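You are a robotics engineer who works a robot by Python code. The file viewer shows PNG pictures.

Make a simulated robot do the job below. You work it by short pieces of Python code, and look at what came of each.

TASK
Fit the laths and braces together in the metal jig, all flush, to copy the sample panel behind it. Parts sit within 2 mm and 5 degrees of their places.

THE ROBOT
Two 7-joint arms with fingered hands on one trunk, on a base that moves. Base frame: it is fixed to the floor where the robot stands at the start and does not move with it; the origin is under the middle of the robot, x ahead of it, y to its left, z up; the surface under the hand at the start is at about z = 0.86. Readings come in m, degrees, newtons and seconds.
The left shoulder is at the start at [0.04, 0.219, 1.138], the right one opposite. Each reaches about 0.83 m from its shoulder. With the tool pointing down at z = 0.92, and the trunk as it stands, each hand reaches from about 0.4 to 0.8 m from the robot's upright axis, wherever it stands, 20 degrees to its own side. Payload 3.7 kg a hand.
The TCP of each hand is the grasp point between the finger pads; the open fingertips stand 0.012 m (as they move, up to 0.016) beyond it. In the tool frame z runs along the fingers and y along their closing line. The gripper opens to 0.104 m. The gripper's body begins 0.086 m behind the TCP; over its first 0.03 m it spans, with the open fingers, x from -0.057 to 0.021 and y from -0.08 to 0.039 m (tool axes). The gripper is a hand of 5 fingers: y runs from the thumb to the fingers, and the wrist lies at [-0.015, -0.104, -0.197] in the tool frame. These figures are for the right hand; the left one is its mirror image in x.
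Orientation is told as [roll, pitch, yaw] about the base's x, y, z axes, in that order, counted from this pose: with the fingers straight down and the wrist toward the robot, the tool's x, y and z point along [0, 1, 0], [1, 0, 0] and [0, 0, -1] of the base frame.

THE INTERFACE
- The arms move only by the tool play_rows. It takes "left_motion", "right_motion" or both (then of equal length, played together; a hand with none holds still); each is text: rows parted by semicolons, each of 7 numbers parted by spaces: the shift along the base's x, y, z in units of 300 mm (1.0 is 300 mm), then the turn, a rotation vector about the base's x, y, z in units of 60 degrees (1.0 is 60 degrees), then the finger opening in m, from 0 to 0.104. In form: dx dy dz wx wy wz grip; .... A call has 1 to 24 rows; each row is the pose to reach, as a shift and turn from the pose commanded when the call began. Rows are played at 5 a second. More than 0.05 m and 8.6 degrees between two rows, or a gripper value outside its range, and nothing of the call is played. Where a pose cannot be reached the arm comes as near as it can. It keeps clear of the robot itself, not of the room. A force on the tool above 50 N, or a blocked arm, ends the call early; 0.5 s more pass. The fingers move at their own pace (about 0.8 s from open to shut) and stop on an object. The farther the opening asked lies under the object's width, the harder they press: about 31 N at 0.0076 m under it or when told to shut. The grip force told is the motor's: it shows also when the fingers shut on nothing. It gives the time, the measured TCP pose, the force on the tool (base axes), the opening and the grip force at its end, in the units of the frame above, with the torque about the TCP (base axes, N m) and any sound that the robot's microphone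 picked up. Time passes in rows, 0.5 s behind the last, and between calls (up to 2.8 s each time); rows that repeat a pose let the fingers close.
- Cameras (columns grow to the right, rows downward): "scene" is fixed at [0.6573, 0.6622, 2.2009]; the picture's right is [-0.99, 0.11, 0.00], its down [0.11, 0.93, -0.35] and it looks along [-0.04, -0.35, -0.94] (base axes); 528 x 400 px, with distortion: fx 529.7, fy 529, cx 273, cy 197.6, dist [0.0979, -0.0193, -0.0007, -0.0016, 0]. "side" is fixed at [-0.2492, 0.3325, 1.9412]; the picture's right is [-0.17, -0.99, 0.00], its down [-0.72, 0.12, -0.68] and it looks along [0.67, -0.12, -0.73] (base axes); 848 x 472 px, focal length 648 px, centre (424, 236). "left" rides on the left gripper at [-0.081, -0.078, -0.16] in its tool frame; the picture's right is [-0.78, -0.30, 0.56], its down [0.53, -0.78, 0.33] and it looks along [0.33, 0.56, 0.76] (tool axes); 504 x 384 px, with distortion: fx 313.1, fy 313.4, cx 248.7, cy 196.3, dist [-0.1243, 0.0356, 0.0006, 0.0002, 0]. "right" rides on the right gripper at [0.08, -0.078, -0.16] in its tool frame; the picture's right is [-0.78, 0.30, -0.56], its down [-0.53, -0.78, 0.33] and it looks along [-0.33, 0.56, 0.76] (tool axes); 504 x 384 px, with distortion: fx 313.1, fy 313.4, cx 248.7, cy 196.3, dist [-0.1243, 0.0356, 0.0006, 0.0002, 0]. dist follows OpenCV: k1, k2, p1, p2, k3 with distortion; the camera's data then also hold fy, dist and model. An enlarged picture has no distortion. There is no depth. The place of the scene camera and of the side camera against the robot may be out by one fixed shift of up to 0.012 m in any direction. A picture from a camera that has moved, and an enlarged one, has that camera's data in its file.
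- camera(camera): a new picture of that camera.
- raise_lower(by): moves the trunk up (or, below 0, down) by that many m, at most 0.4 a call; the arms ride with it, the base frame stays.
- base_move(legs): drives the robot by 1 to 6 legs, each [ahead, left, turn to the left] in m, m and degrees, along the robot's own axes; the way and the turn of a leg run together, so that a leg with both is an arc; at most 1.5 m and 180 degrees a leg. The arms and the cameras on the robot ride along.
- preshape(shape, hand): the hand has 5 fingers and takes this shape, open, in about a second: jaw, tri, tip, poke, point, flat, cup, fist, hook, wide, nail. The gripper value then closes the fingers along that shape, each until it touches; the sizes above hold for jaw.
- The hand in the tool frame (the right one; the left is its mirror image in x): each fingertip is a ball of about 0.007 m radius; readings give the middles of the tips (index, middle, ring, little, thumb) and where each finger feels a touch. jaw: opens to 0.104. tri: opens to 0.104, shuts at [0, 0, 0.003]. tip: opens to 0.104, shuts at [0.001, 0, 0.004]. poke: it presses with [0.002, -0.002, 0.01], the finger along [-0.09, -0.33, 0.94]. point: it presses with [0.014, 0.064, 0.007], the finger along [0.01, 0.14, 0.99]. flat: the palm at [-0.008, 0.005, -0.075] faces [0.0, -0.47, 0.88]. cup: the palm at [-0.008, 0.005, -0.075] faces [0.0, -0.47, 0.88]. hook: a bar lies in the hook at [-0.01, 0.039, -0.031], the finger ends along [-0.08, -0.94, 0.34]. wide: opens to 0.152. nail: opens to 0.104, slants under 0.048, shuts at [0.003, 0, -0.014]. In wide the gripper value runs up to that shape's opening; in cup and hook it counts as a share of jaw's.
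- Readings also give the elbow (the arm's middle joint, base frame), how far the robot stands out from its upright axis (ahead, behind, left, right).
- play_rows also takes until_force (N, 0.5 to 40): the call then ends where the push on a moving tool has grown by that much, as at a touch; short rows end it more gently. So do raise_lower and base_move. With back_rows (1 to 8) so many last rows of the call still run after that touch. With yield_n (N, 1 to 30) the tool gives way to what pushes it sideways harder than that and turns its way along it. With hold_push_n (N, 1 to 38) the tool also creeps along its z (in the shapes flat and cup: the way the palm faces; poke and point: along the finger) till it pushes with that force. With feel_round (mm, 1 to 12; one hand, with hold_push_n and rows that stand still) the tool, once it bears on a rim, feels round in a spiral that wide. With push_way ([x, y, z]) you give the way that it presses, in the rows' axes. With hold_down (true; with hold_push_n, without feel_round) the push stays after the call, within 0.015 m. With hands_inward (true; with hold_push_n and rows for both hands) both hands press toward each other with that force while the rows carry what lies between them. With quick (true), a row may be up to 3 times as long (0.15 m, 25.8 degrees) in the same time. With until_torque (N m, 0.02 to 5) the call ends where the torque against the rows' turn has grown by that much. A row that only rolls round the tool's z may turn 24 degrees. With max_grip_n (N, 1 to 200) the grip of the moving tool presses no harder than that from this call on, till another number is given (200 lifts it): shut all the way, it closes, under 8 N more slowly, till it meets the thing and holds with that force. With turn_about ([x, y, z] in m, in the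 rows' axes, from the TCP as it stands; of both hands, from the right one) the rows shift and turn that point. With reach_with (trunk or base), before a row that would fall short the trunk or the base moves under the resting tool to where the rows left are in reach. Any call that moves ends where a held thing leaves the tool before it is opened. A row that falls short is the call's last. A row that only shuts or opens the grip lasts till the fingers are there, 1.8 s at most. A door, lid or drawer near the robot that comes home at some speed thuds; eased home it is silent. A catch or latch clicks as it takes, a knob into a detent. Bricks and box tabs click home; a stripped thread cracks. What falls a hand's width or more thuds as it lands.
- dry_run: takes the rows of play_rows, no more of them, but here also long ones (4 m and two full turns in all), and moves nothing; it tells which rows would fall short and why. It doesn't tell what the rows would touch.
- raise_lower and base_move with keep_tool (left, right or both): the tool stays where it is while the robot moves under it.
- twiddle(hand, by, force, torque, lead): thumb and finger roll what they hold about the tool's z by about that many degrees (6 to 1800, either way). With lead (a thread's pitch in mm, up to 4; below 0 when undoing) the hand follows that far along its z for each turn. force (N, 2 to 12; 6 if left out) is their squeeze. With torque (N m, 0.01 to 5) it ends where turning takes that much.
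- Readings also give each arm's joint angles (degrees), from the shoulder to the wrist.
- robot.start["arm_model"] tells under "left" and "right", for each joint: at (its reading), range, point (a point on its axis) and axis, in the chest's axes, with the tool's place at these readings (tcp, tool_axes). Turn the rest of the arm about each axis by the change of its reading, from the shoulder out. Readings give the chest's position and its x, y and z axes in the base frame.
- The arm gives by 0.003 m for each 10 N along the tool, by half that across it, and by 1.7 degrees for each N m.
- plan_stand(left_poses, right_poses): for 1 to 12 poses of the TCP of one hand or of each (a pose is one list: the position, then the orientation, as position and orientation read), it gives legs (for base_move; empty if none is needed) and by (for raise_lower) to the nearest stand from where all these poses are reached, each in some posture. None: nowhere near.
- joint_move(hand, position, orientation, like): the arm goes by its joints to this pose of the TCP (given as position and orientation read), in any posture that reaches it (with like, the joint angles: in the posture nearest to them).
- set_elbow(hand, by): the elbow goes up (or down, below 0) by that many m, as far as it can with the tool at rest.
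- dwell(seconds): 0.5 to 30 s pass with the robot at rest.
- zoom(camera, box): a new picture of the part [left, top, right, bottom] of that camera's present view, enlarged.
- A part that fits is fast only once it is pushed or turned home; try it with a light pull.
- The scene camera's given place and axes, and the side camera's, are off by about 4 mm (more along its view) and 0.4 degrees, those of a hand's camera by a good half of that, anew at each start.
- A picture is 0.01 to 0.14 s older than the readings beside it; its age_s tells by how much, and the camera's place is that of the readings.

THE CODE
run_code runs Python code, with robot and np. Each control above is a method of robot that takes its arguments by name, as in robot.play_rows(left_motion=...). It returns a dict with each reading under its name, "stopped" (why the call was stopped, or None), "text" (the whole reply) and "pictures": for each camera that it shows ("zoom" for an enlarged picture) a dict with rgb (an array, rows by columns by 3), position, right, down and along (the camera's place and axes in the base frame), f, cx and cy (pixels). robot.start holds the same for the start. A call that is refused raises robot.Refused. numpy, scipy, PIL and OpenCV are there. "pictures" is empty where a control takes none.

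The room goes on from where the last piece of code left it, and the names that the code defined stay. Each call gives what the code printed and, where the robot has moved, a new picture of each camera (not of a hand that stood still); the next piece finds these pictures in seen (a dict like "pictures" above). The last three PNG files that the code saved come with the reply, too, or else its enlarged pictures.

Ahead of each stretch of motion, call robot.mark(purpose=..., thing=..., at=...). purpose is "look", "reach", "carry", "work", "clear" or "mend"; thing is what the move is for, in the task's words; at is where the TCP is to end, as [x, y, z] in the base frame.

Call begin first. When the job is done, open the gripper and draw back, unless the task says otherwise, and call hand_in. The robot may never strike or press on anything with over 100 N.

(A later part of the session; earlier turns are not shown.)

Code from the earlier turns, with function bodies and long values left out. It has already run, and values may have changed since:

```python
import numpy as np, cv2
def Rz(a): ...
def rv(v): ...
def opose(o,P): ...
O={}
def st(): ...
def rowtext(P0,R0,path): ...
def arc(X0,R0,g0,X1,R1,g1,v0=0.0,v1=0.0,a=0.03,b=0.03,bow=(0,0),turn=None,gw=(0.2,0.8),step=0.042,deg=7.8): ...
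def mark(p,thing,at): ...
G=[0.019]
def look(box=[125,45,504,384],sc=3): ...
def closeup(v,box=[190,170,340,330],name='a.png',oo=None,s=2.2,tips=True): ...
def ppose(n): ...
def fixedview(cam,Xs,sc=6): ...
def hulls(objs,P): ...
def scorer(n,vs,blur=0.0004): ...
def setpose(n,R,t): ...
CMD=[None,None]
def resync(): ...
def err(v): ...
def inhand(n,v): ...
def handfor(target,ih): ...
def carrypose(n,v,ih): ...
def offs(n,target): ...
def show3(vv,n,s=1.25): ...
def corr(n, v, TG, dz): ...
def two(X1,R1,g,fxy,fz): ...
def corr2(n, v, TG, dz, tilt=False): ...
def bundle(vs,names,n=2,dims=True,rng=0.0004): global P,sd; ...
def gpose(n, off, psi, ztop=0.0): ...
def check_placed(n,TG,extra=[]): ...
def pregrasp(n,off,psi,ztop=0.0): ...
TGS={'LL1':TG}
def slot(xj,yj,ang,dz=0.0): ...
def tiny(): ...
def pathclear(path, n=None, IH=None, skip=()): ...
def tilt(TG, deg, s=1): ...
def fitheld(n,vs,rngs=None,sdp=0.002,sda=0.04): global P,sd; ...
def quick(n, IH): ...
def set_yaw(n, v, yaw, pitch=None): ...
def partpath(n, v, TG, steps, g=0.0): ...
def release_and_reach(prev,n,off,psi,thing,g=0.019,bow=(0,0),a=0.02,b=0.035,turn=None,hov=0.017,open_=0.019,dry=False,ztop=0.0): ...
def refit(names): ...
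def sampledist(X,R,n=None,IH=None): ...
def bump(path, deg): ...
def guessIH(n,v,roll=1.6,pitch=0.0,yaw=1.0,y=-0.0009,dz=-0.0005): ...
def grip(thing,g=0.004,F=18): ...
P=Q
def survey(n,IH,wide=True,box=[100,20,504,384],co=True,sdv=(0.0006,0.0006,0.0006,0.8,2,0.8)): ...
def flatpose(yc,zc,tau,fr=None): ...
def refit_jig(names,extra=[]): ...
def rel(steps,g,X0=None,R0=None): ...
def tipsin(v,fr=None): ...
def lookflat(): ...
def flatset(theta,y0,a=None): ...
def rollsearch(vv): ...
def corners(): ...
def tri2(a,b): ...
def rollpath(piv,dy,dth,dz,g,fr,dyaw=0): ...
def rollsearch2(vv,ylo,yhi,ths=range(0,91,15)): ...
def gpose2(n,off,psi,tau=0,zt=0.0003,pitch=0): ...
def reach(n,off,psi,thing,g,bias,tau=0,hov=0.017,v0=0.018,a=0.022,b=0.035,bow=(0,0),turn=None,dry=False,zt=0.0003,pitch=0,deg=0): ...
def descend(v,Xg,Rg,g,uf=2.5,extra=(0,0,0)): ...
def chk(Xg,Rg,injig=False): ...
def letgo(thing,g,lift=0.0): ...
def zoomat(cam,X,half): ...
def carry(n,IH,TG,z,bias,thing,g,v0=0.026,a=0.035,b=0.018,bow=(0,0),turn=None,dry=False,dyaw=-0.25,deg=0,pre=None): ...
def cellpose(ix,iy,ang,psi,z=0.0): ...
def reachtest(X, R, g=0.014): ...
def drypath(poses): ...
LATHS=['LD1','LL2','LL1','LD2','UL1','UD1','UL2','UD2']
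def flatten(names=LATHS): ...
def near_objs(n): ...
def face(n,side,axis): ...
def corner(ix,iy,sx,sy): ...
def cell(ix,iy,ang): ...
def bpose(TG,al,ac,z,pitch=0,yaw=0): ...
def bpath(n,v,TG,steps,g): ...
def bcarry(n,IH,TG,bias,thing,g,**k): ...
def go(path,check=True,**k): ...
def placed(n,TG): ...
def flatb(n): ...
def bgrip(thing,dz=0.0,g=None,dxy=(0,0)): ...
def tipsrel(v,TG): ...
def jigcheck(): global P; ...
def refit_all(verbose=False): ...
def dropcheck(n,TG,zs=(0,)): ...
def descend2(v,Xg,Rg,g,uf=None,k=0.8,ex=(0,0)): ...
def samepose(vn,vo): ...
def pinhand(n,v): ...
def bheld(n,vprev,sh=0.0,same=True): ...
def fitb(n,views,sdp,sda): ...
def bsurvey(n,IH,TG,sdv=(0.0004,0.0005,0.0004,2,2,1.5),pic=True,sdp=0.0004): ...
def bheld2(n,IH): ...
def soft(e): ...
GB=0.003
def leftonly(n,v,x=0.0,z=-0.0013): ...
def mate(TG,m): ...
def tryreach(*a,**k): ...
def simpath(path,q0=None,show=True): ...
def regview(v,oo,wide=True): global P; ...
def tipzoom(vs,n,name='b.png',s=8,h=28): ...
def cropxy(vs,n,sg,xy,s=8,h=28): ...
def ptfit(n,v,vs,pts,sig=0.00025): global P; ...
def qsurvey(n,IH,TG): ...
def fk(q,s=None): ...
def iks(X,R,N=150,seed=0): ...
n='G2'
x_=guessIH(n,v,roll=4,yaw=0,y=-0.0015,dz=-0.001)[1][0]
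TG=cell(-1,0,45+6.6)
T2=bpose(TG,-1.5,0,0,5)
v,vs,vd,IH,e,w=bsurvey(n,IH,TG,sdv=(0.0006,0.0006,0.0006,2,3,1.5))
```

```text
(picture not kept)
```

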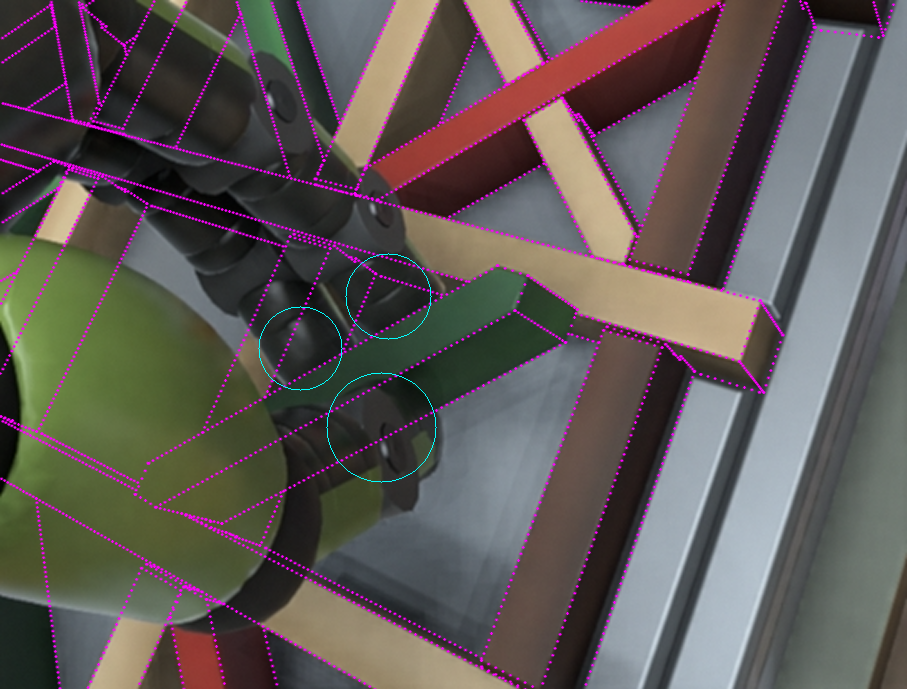

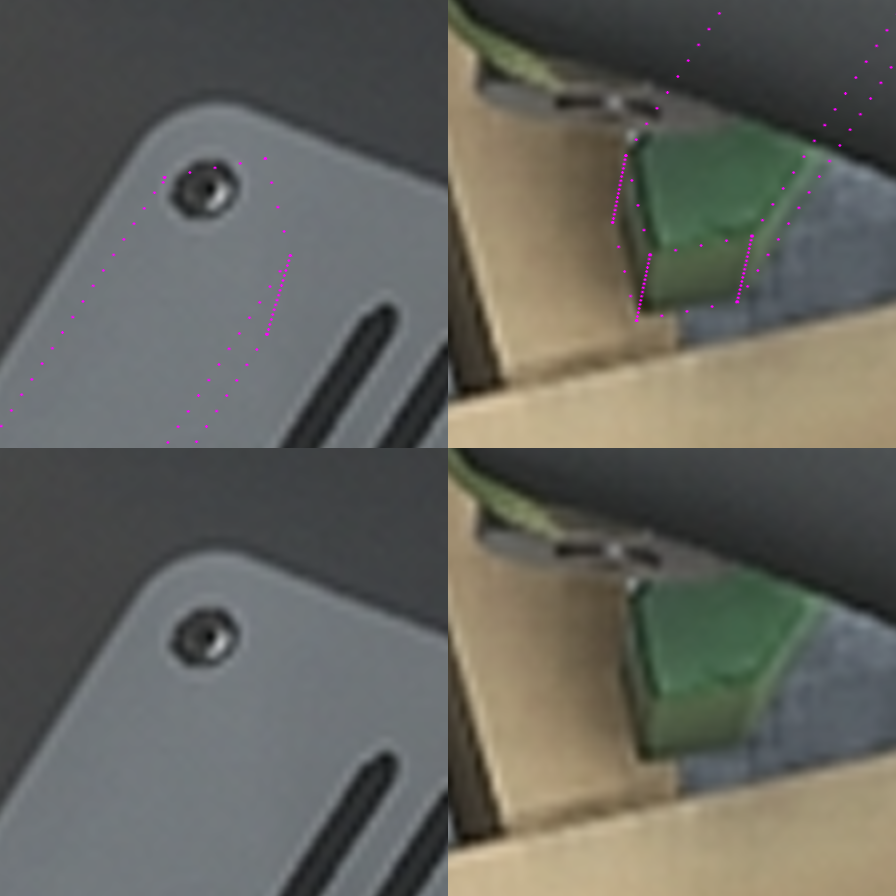

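```python
path,IH=bpath(n,v,TG,[(-1.3,-0.3,22.3,5),(-1.5,-0.3,19.8,5),(-1.4,-0.3,17.0,5),(0.5,-0.3,16.8,5)],GB)
mark('carry','green brace',handfor(TG,IH)[0]); r=go(path,check=False,until_force=3)
if r['stopped']: resync()
v,vs,vd,IH,e,w=bsurvey(n,IH,TG)
```

```text
t 286.2 stop None pos [0.4619, 0.2699, 0.9206] [-5.4, -3.4, -36.7] F [-0.3, 0.0, -0.4] w 0.0048 grip 8.0 q [63.6, 123.9, -83.3, 112.1, 136.6, -45.0, -56.0] chest [0.0986, -0.1545, 1.132]
   | left_touch: [[-0.0093, 0.0043, 0.0039], [0.0089, 0.004, 0.0028], -, -, [0.0002, -0.0041, 0.003]]
reg (1134, 0.074) left404 [1.92 0.24 0.18] [-0.047 -0.035  0.057]
true-cmd mm [ 1.61 -0.94  0.05] deg [-0.33 -0.04 -0.35]
fit G2 [('left', 79, 0.031)] sd [0.23 0.23 0.36] [0.44 0.47 0.66]
in hand: top [ 6.56 -1.03 -0.23] roll,pitch,yaw [ 3.65 -0.95  0.31]
G2 ends (along,across,up) mm [-1.7  -1.13 20.27] [-1.99  1.38 14.09] roll,pitch,yaw [0.13 4.56 1.84]
at 286 s; pictures: scene, left, side, t.png, a.png
```

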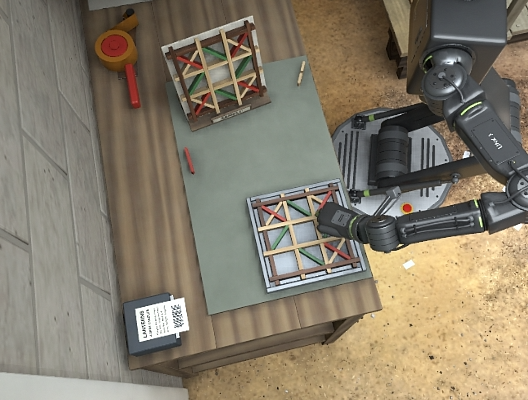

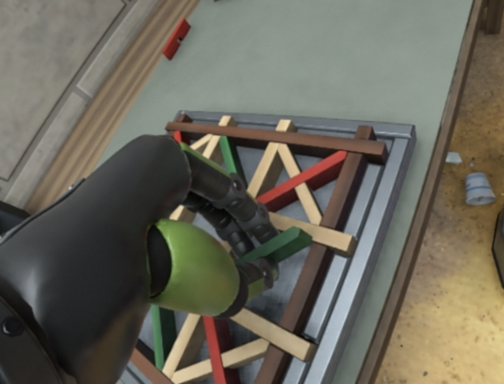

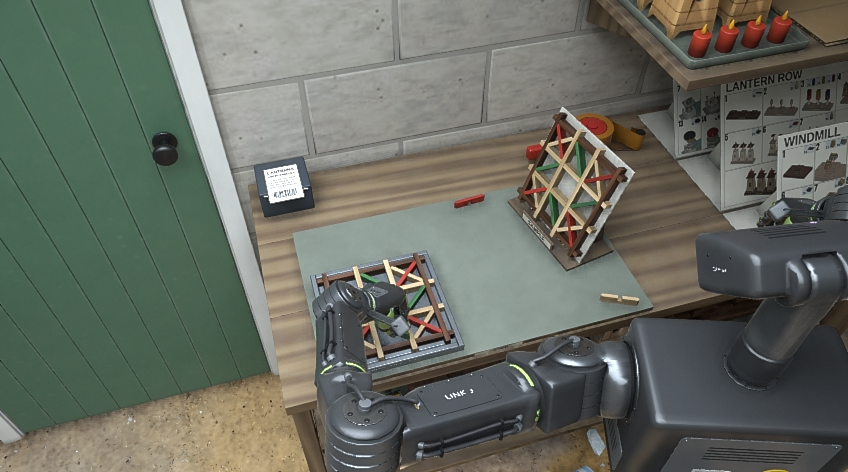

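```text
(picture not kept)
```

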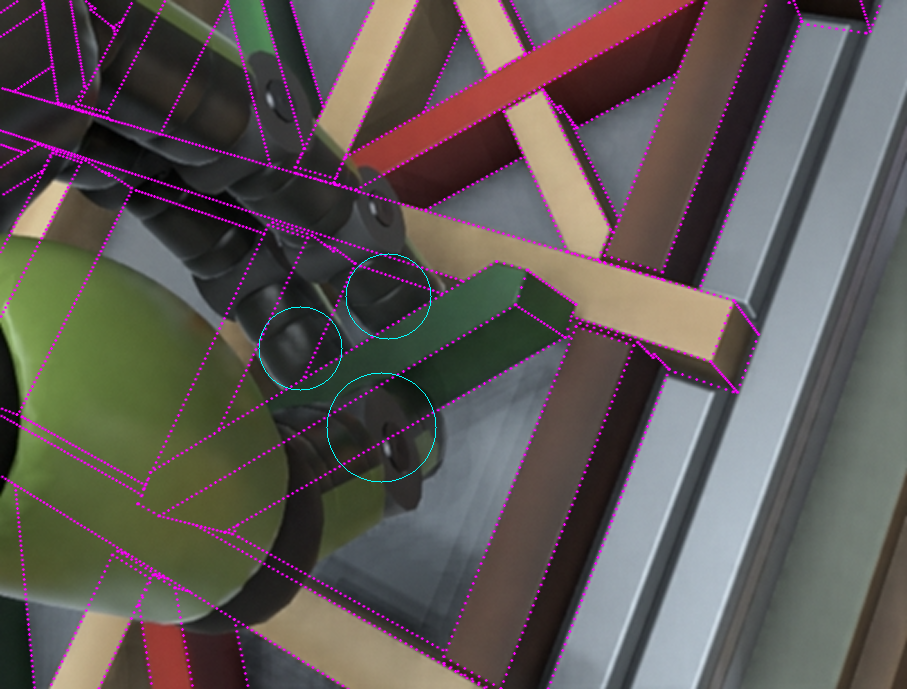

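```python
tipzoom(vs,n,'b.png'); tipzoom(vd,n,'c.png',h=34,s=7)
```

```text
at 286 s; pictures: b.png, c.png
```

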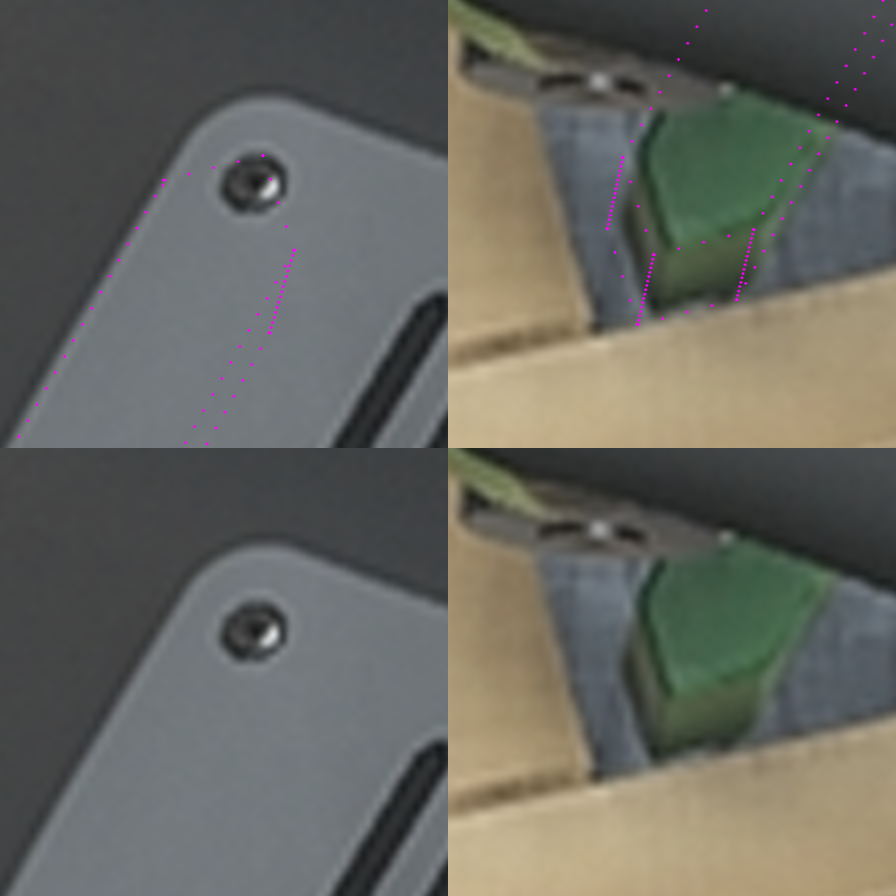

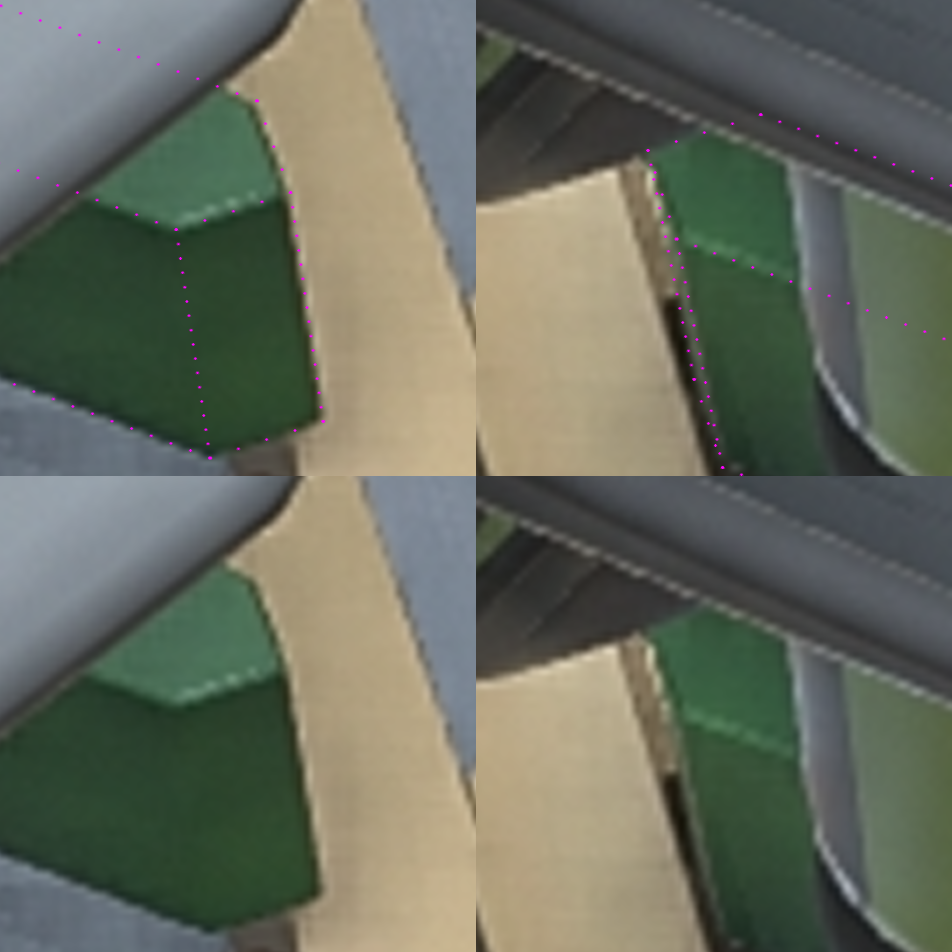

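```python
path,IH=bpath(n,v,TG,[(-0.8,-0.1,17.1,4.6,0.5),(0.5,-0.1,17.0,4.6,-0.2)],GB)
mark('carry','green brace',handfor(TG,IH)[0]); r=go(path,check=False,until_force=3)
if r['stopped']: resync()
v,vs,vd,IH,e,w=bsurvey(n,IH,TG); tipzoom(vd,n,'c.png',h=34,s=6)
```

```text
t 287.1 stop None pos [0.4629, 0.2724, 0.9207] [-5.3, -3.4, -38.7] F [-0.2, 0.3, -0.3] w 0.0048 grip 7.3 q [64.4, 123.0, -83.3, 110.4, 137.1, -47.4, -58.1] chest [0.0986, -0.1545, 1.132]
   | left_touch: [[-0.0093, 0.0043, 0.0037], [0.0092, 0.0041, 0.0029], -, -, [-0.0005, -0.0042, 0.0031]]
reg (1114, 0.085) left407 [ 0.14 -0.8  -0.01] [-0.002  0.003  0.011]
true-cmd mm [ 1.33 -0.36  0.92] deg [-0.19  0.09 -0.33]
fit G2 [('left', 78, 0.049)] sd [0.25 0.27 0.36] [0.49 0.48 0.78]
in hand: top [ 6.93 -0.48  0.64] roll,pitch,yaw [ 3.83 -2.19  0.66]
G2 ends (along,across,up) mm [ 1.52 -0.16 19.25] [ 1.38  0.12 14.73] roll,pitch,yaw [0.39 3.34 0.19]
at 287 s; pictures: scene, side, t.png, a.png, c.png
```

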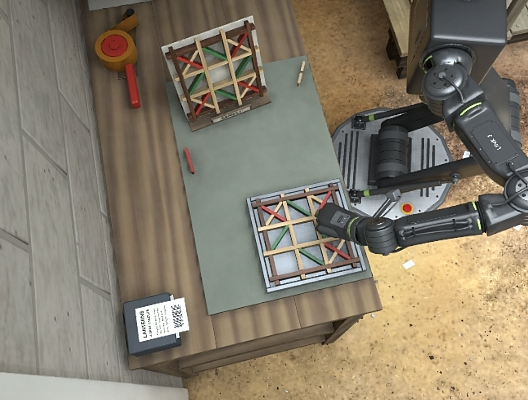

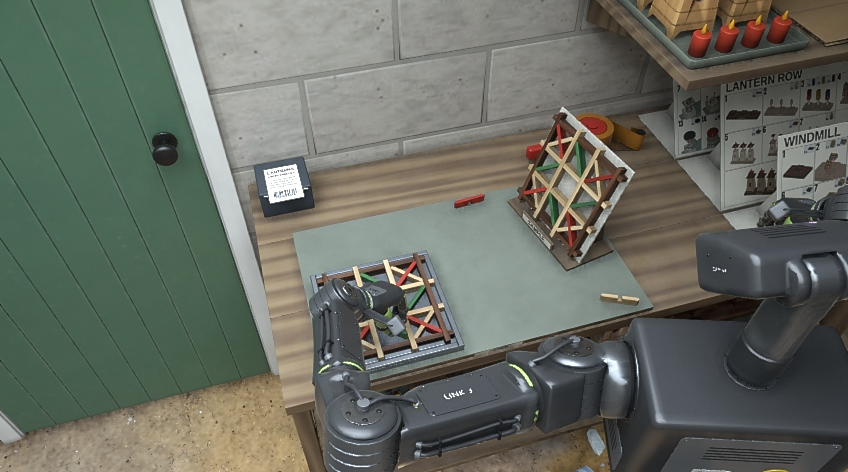

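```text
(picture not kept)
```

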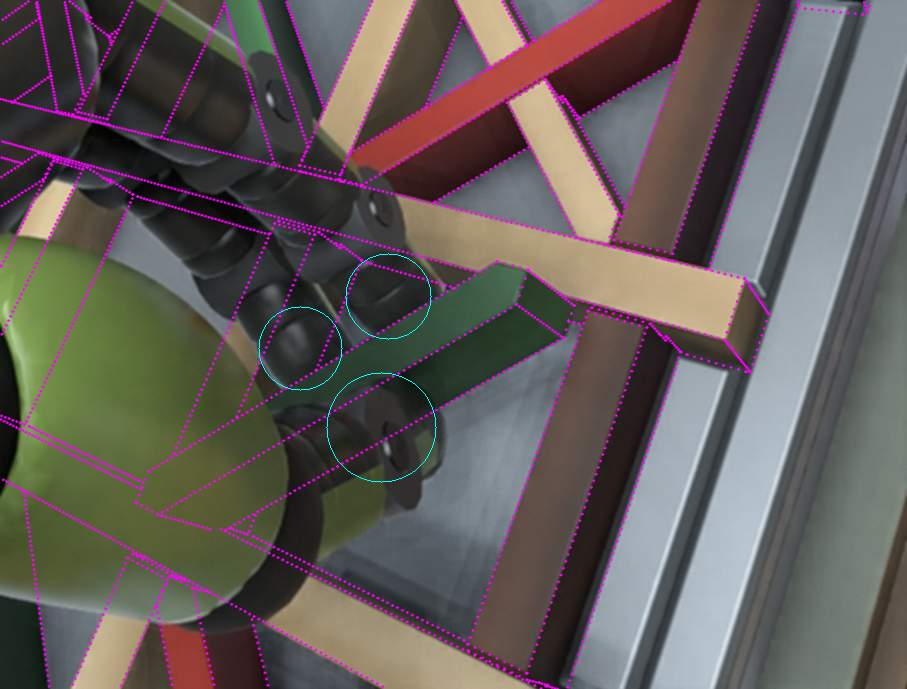

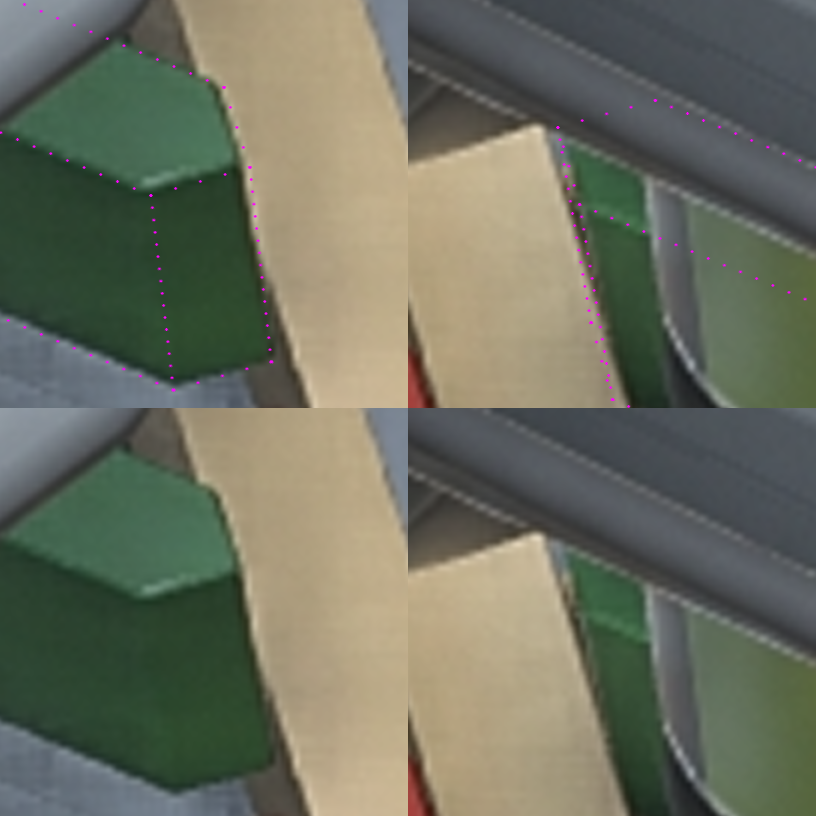

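```python
R_=np.diag([1,-1,-1.])@rv(np.radians([3.6,-0.9,0.0])); IHp=(R_,np.array([0.0064,-0.001,-0.0004])-R_@[0,0,P['bh']]); carrypose(n,v,IHp)
fitheld(n,[v,vd],None,0.0003,0.012); IH=pinhand(n,v); e,w=offs(n,TG)
path,IH=bpath(n,v,TG,[(0.6,0,14.3,2.5),(0.5,0,10.5,0.3),(0.4,0,6,0),(0.4,0,2.0,0)],GB)
mark('carry','green brace',handfor(TG,IH)[0]); r=go(path,check=False,until_force=3)
if r['stopped']: resync()
v,vs,vd,IH,e,w=bsurvey(n,IH,TG); T=tipsrel(v,TG)
```

```text
fit G2 [('left', 77, 0.041), ('side', 107, 0.121)] sd [0.17 0.09 0.25] [0.14 0.31 0.28]
in hand: top [ 6.51 -1.1  -0.47] roll,pitch,yaw [ 3.39 -0.82  0.2 ]
G2 ends (along,across,up) mm [ 0.86  0.74 21.3 ] [ 0.59  0.35 14.94] roll,pitch,yaw [-0.07  4.7  -0.29]
t 288.4 stop None pos [0.4615, 0.2716, 0.9039] [-0.4, -3.3, -38.6] F [0.0, 0.4, -0.2] w 0.0046 grip 6.2 q [64.0, 124.2, -86.2, 114.7, 132.9, -39.5, -58.6] chest [0.0986, -0.1544, 1.132]
   | left_touch: [[-0.0077, 0.0033, 0.0035], [0.0087, 0.0039, 0.0028], -, -, [0.0005, -0.004, 0.0028]]
reg (1118, 0.084) left410 [ 0.32 -0.01  0.98] [0.101 0.011 0.028]
true-cmd mm [ 1.66 -0.52  0.49] deg [-0.   -0.11 -0.21]
fit G2 [('left', 54, 0.091)] sd [0.29 0.3  0.36] [0.65 0.62 0.94]
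in hand: top [ 5.32 -1.08 -0.75] roll,pitch,yaw [ 2.89 -5.38  1.06]
G2 ends (along,across,up) mm [ 0.88 -1.28 -1.3 ] [0.59 0.28 5.19] roll,pitch,yaw [-0.55 -4.8   1.13]
index, middle, thumb in the slot frame [[-14.4, -11.5, 15.0], [2.6, -10.6, 16.0], [-6.2, 8.1, 15.1]]
at 288 s; pictures: scene, left, side, t.png, a.png
```

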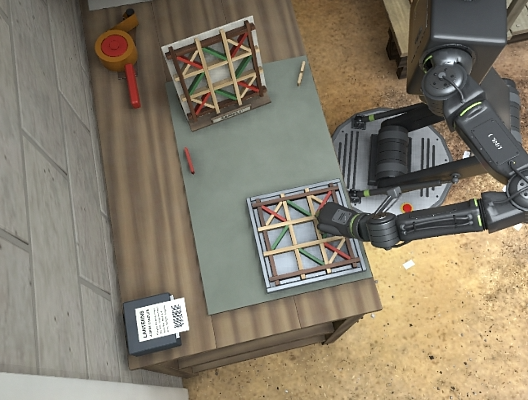

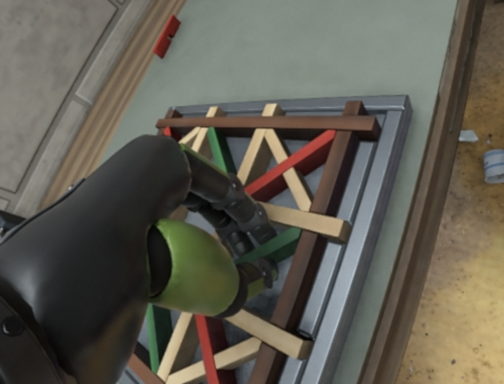

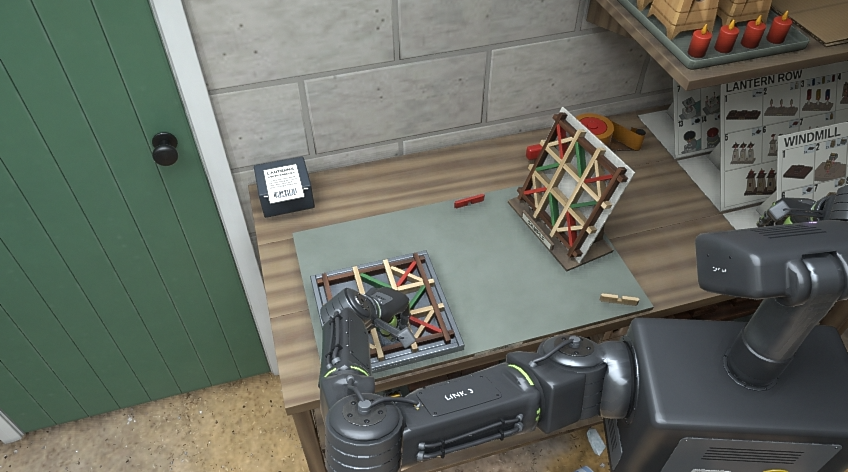

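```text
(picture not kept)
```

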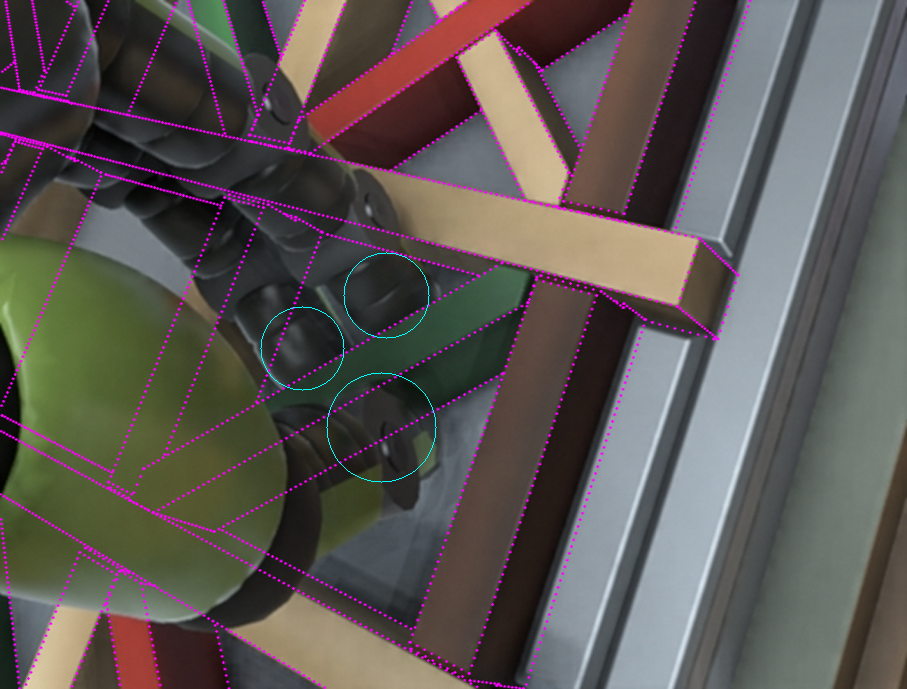

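```python
letgo('green brace',0.0135,0.002); placed(n,TG)
v=look([100,20,504,384]); regview(v,near_objs(n)); err(v); tiny()
closeup(v,[220,195,340,305],'a.png',[O[n]],2.0,tips=False)
vs=fixedview('scene',[TG[1]+[0,0,0.01]]); vd=fixedview('side',[TG[1]+[0,0,0.01]]); tipzoom(vd,n,'c.png',h=34,s=6)
```

```text
t 289.1 stop None pos [0.4604, 0.2704, 0.9047] [-0.4, -3.3, -38.6] F [0.1, 0.6, -0.3] w 0.0115 grip 0.0 q [64.0, 124.3, -85.9, 114.8, 132.9, -39.7, -58.5] chest [0.0985, -0.1545, 1.132]
   | left_touch: [[-0.0146, 0.0177, 0.006], -, -, -, -]
reg (1084, 0.083) left413 [ 1.68 -0.98 -0.31] [-0.041  0.081  0.06 ]
true-cmd mm [ 1.4  -0.78  0.03] deg [ 0.04 -0.14 -0.22]
at 289 s; pictures: scene, left, side, t.png, a.png, c.png
```

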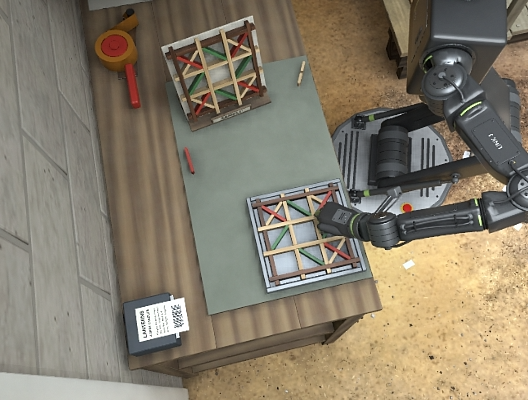

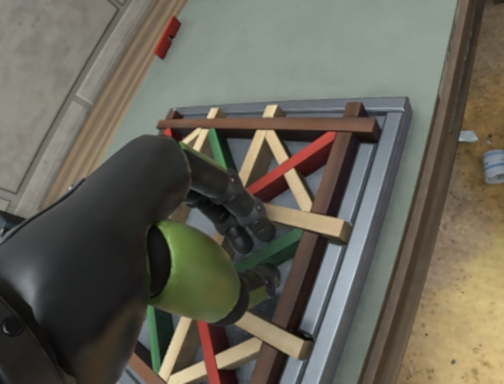

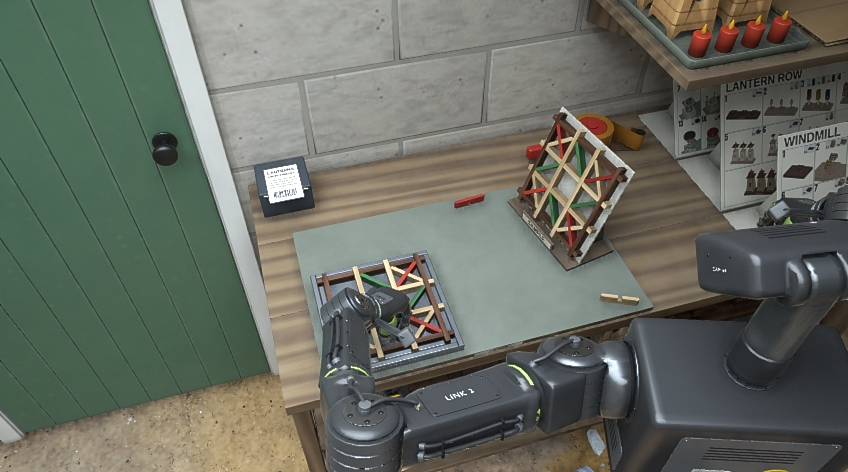

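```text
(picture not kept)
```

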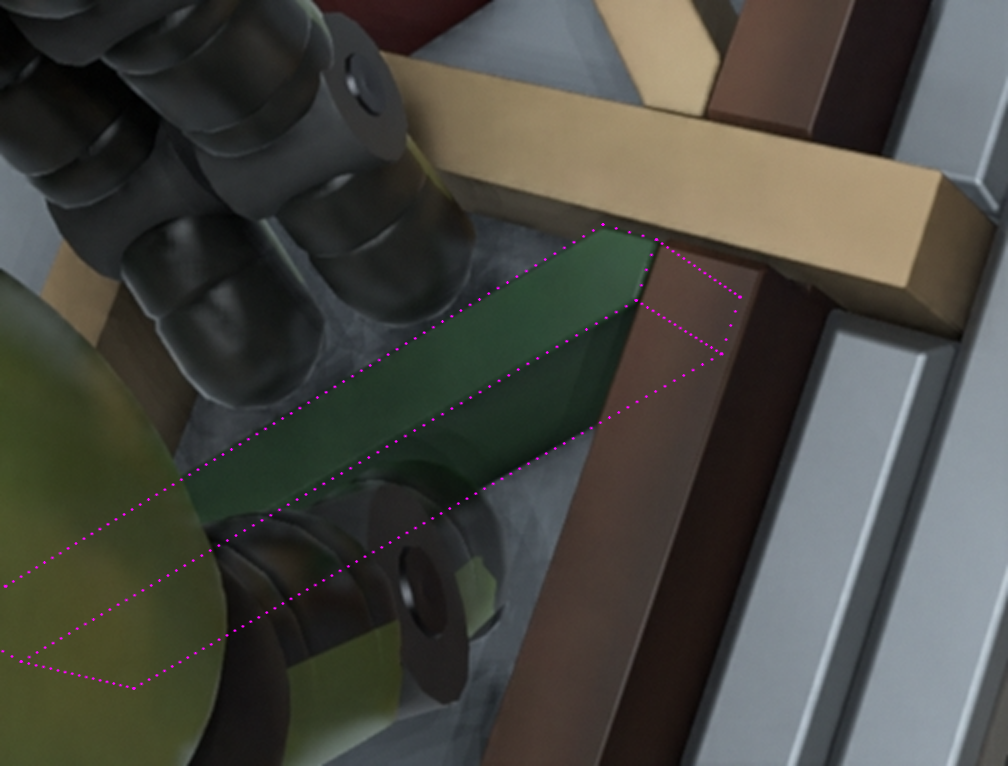

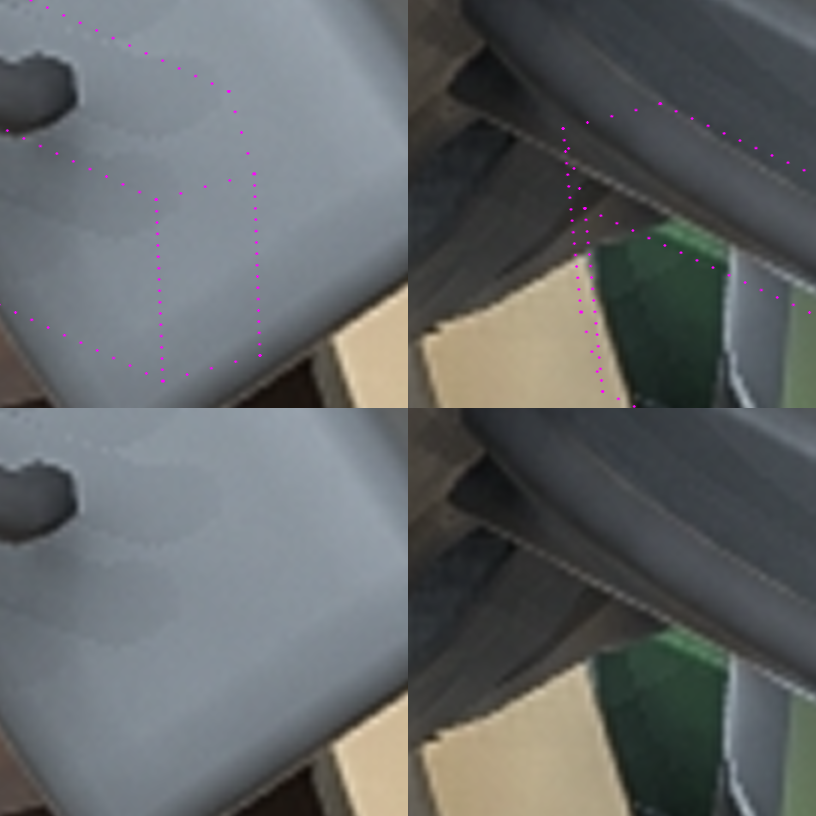

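```python
closeup(v,[220,180,380,300],'a.png',[O[k] for k in [n]+LATHS],2.4,tips=True); T=tipsrel(v,TG); print(st().get('left_touch'))
for m in LATHS: 
    R_,t_=opose(O[m],P); print(m,np.round(t_,4),round(np.degrees(np.arctan2(R_[1,0],R_[0,0])),1))
```

```text
index, middle, thumb in the slot frame [[-14.0, -13.8, 16.2], [1.7, -14.5, 17.5], [-6.2, 12.6, 17.0]]
[[-0.0146, 0.0177, 0.006], None, None, None, None]
LD1 [0.433  0.2716 0.8856] 96.7
LL2 [0.4988 0.2792 0.8856] 96.7
LL1 [0.5644 0.2867 0.8856] 96.5
LD2 [0.6301 0.2943 0.8856] 96.6
UL1 [0.5277 0.3156 0.8856] 6.6
UD1 [0.52   0.3809 0.8856] 6.5
UL2 [0.5353 0.2502 0.8856] 6.6
UD2 [0.5428 0.1843 0.8856] 6.6
at 289 s; pictures: a.png
```

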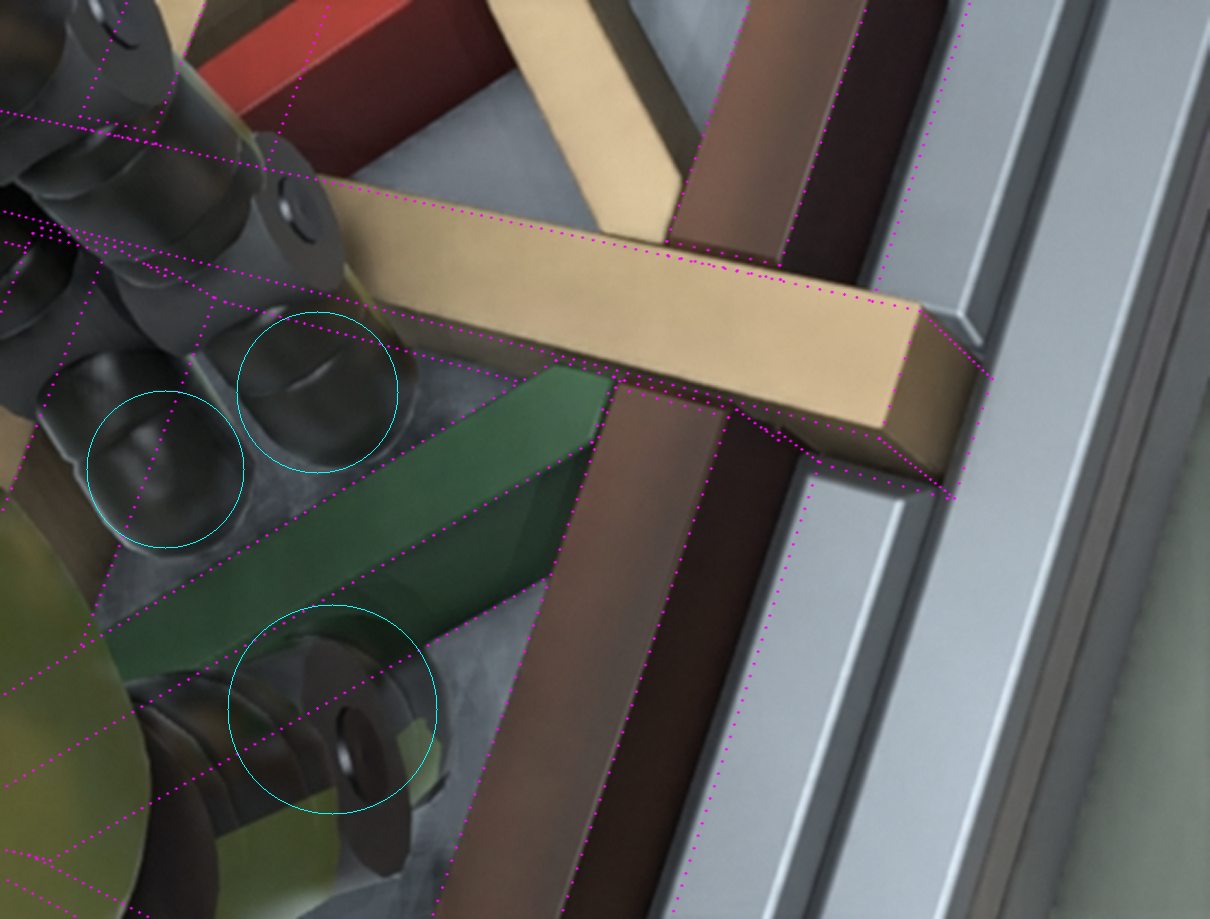

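```python
def rpath(n,off,psi,g,bias,pre,tau=-3,hov=0.016,v0=0.012,a=0.025,b=0.025,bow=(0,0),zt=-0.0003,deg=0):
    Xg,Rg=gpose2(n,off,psi,tau,zt,0); X1=Xg+[0,0,hov]-np.array(bias)/1000; R1=Rz(np.radians(-0.3))@Rg
    first=[(CMD[0]+np.array(p_)/1000,CMD[1],G[0]) for p_ in pre]; X0=first[-1][0] if first else CMD[0]
    path=arc(X0,CMD[1],G[0],X1,R1,g,v0=v0,v1=0.002,a=a,b=b,bow=bow)
    if deg: path=bump(path,deg)
    return first+path,Xg,Rg
def dryp(path):
    t_=robot.dry_run(left_motion=rowtext(*CMD,path[:24]))['text']; return t_[:150].split('\n')[0]
pre=[(-0.3,2.0,0.8)]
for bow in (0.0,0.03,0.05,0.06,0.075):
    for deg in (0,-15,-30):
        path,Xg,Rg=rpath('W4',0.0175,-19,0.018,(0.5,-0.3,0.5),pre,bow=(bow,0),deg=deg,v0=0.014)
        print(bow,deg,len(path),dryp(path),min(sampledist(X,R) for X,R,g in path))
tiny()
```

```text
0.0 0 16 left hand would fall short: row 8, 9, 10, 11, 12, 13, 14, 15, 16 (row 8: joint 4 at its end (1 is at the shoulder); short by 0.037 m and 2.0 degrees;  49
0.0 -15 16 left hand would fall short: row 9, 10, 11, 12, 13, 14, 15, 16 (row 9: joint 4 at its end (1 is at the shoulder); short by 0.017 m and 1.0 degrees; ano 49
0.0 -30 16 left hand would fall short: row 11, 12 (row 11: joint 4 at its end (1 is at the shoulder); short by 0.01 m and 2.0 degrees; another posture of the arm 49
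0.03 0 16 left hand would fall short: row 10, 11, 12, 13, 14, 15 (row 10: joint 4 at its end (1 is at the shoulder); short by 0.041 m and 2.0 degrees; another p 48
0.03 -15 16 every row is in reach 47
0.03 -30 16 every row is in reach 46
0.05 0 16 every row is in reach 41
0.05 -15 16 every row is in reach 40
0.05 -30 16 every row is in reach 40
0.06 0 16 every row is in reach 37
0.06 -15 16 every row is in reach 37
0.06 -30 16 every row is in reach 36
0.075 0 17 every row is in reach 33
0.075 -15 17 every row is in reach 32
0.075 -30 17 every row is in reach 32
at 289 s; pictures: scene, side, t.png
```

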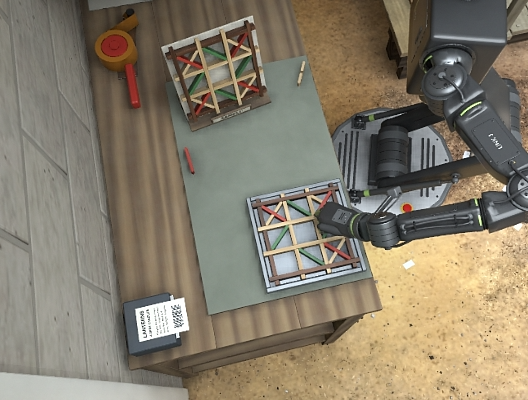

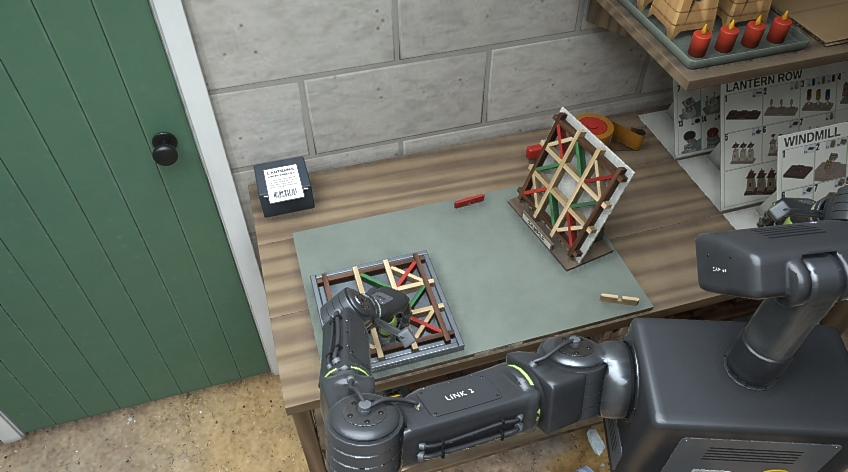

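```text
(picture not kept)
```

```python
n='W4'
path,Xg,Rg=rpath(n,0.0175,-19,0.018,(0.5,-0.3,0.5),pre,bow=(0.05,0),deg=-15,v0=0.016); print(dryp(path)); pathclear(path)
mark('reach','light brace',Xg); r=go(path)
refit_all(True)
```

```text
every row is in reach
clear jig:1 jig:5 UL2:7 G2:14 R4:18 UD2:19 jig:31 :99 :99 :99 :99 :99 :99 :99 :99 :99
t 293.6 stop None pos [0.4849, -0.1785, 0.9058] [0.2, -2.9, -19.9] F [-0.5, 0.1, -0.3] w 0.0179 grip 0.2 q [56.2, 29.9, -65.0, 136.8, 30.8, -108.9, 73.2] chest [0.1008, -0.1568, 1.1327]
fit LD1 [('scene', 397, 0.069), ('side', 449, 0.043)] sd [0.1  0.03 0.05] [0.02 0.34 0.04]
LD1 ends (along,across,up) mm [0.1  0.1  0.18] [0.1  0.56 0.16] roll,pitch,yaw [-0.    0.    0.11]
fit LL2 [('scene', 374, 0.055), ('side', 435, 0.033)] sd [0.11 0.03 0.04] [0.02 0.34 0.04]
LL2 ends (along,across,up) mm [ 0.22 -0.31  0.  ] [ 0.22 -0.26 -0.01] roll,pitch,yaw [-0.29  0.    0.01]
fit LL1 [('scene', 356, 0.042), ('side', 400, 0.026)] sd [0.11 0.03 0.04] [0.02 0.35 0.04]
LL1 ends (along,across,up) mm [ 0.41  0.13 -0.27] [ 0.41 -0.07 -0.44] roll,pitch,yaw [-0.44  0.04 -0.05]
fit LD2 [('scene', 369, 0.06), ('side', 406, 0.036)] sd [0.11 0.03 0.05] [0.02 0.34 0.04]
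LD2 ends (along,across,up) mm [ 0.38 -0.06  0.08] [ 0.38 -0.05 -0.13] roll,pitch,yaw [-0.21  0.05  0.  ]
fit UL1 [('scene', 101, 0.081), ('side', 131, 0.042)] sd [0.11 0.11 0.18] [0.03 0.38 0.08]
UL1 ends (along,across,up) mm [-0.08  0.4  -0.08] [-0.08  0.5   0.13] roll,pitch,yaw [ 0.04 -0.05  0.02]
fit UD1 [('scene', 101, 0.045), ('side', 169, 0.132)] sd [0.09 0.11 0.16] [0.03 0.37 0.08]
UD1 ends (along,across,up) mm [-0.5  -0.07  0.38] [-0.5  -0.44  0.4 ] roll,pitch,yaw [-0.46 -0.   -0.09]
fit UL2 [('scene', 101, 0.068), ('side', 149, 0.046)] sd [0.09 0.09 0.16] [0.03 0.34 0.07]
UL2 ends (along,across,up) mm [-0.06 -0.01  0.24] [-0.07  0.6   0.52] roll,pitch,yaw [-0.07 -0.07  0.15]
fit UD2 [('scene', 110, 0.042), ('side', 125, 0.043)] sd [0.08 0.12 0.15] [0.03 0.41 0.07]
UD2 ends (along,across,up) mm [-0.09  0.22  0.35] [-0.09  0.15  0.39] roll,pitch,yaw [ 0.11 -0.01 -0.02]
fit G4 [('scene', 132, 0.041), ('side', 107, 0.038)] sd [0.1  0.09 0.08] [0.08 0.24 0.19]
G4 ends (along,across,up) mm [-1.24  0.2   0.19] [-1.25 -0.43  0.17] roll,pitch,yaw [ 0.45  0.01 -0.47]
fit W2 [('scene', 105, 0.047), ('side', 123, 0.033)] sd [0.12 0.11 0.09] [0.08 0.43 0.19]
W2 ends (along,across,up) mm [-0.6   0.05 -0.08] [-0.6   1.14 -0.12] roll,pitch,yaw [0.29 0.03 0.8 ]
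fit W1 [('scene', 106, 0.126), ('side', 126, 0.034)] sd [0.14 0.12 0.11] [0.1  0.5  0.23]
W1 ends (along,across,up) mm [0.13 0.05 0.1 ] [0.13 0.52 0.05] roll,pitch,yaw [-0.15  0.04  0.35]
fit W3 [('scene', 106, 0.076), ('side', 119, 0.048)] sd [0.14 0.12 0.11] [0.12 0.48 0.23]
W3 ends (along,across,up) mm [ 0.12  0.45 -0.01] [0.12 0.62 0.14] roll,pitch,yaw [-0.12 -0.12  0.12]
fit G3 [('scene', 92, 0.112), ('side', 100, 0.051)] sd [0.16 0.13 0.14] [0.14 0.5  0.3 ]
G3 ends (along,across,up) mm [-0.    0.64 -0.32] [-0.01 -0.63 -0.48] roll,pitch,yaw [-0.18  0.11 -0.94]
fit R4 [('scene', 102, 0.166), ('side', 105, 0.028)] sd [0.15 0.14 0.13] [0.13 0.49 0.26]
R4 ends (along,across,up) mm [ 0.27  0.23 -0.04] [ 0.27  0.04 -0.35] roll,pitch,yaw [-0.18  0.23 -0.14]
fit G1 [('scene', 116, 0.058), ('side', 124, 0.047)] sd [0.11 0.1  0.09] [0.09 0.28 0.22]
G1 ends (along,across,up) mm [0.02 0.07 0.11] [ 0.02 -0.05  0.24] roll,pitch,yaw [-0.33 -0.09 -0.09]
fit R1 [('scene', 133, 0.057), ('side', 147, 0.054)] sd [0.1  0.08 0.08] [0.08 0.21 0.19]
R1 ends (along,across,up) mm [ 0.19 -0.3   0.09] [ 0.19 -0.26  0.21] roll,pitch,yaw [-0.36 -0.08  0.03]
fit R2 [('scene', 131, 0.058), ('side', 138, 0.025)] sd [0.1  0.08 0.08] [0.07 0.21 0.18]
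R2 ends (along,across,up) mm [ 0.36 -0.29  0.12] [ 0.36 -0.73  0.13] roll,pitch,yaw [-0.19 -0.01 -0.32]
fit G2 [('scene', 96, 0.121), ('side', 110, 0.067)] sd [0.15 0.13 0.13] [0.11 0.5  0.25]
G2 ends (along,across,up) mm [ 0.33  0.04 -0.16] [ 0.32 -0.87 -0.36] roll,pitch,yaw [-0.    0.15 -0.67]
lath end heights {'LD1': [-0.1, -0.1], 'LL2': [-0.3, -0.3], 'LL1': [-0.3, -0.4], 'LD2': [-0.2, -0.4], 'UL1': [-0.4, -0.2], 'UD1': [-0.2, -0.2], 'UL2': [-0.4, -0.1], 'UD2': [-0.3, -0.2]}
at 294 s; pictures: scene, left, side, t.png
```

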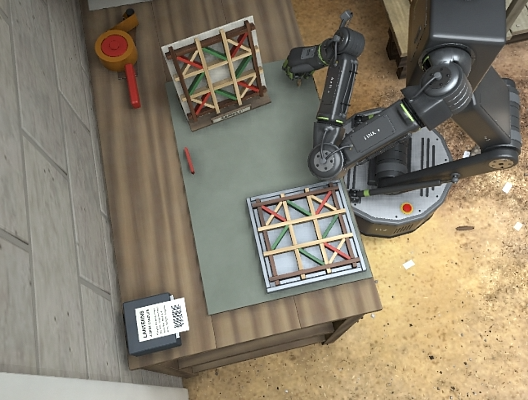

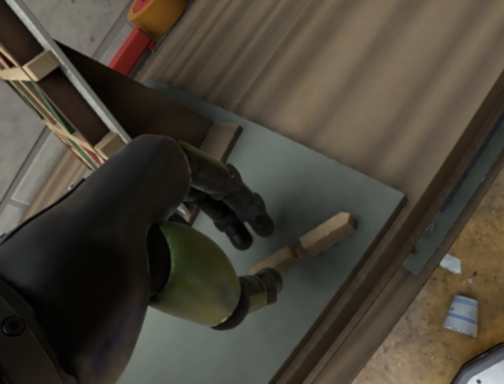

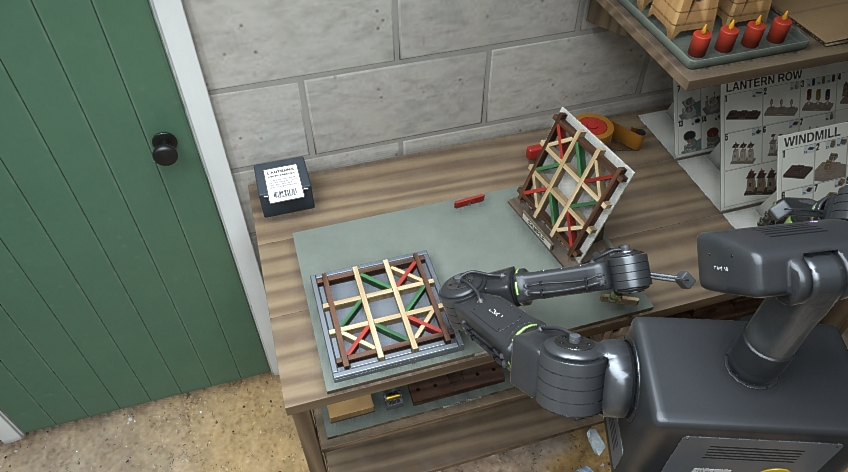

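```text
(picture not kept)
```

```python
for m in ['G4','W2','W1','W3','G3','R4','G1','R1','R2','G2']: flatb(m)
v=chk(Xg,Rg,True); T=tipsrel(v,opose(O[n],P)); closeup(v,[200,170,380,320],'a.png',[O[n]],1.6); print(st()['left_elbow'])
```

```text
reg (88, 0.057) left418 [ 0.73  0.83 -0.24] [ 0.01   0.004 -0.006]
true-cmd mm [2.3  1.71 0.42] deg [ 0.13  0.02 -0.49]
hand - wanted, tool axes mm [  2.49   1.86 -15.85] deg [0.07 0.08 0.8 ]
index, middle, thumb in the slot frame [[10.7, -17.5, 29.4], [29.4, -18.6, 30.3], [19.9, 14.5, 29.3]]
[0.4533, 0.1349, 0.9801]
at 294 s; pictures: t.png, a.png
```

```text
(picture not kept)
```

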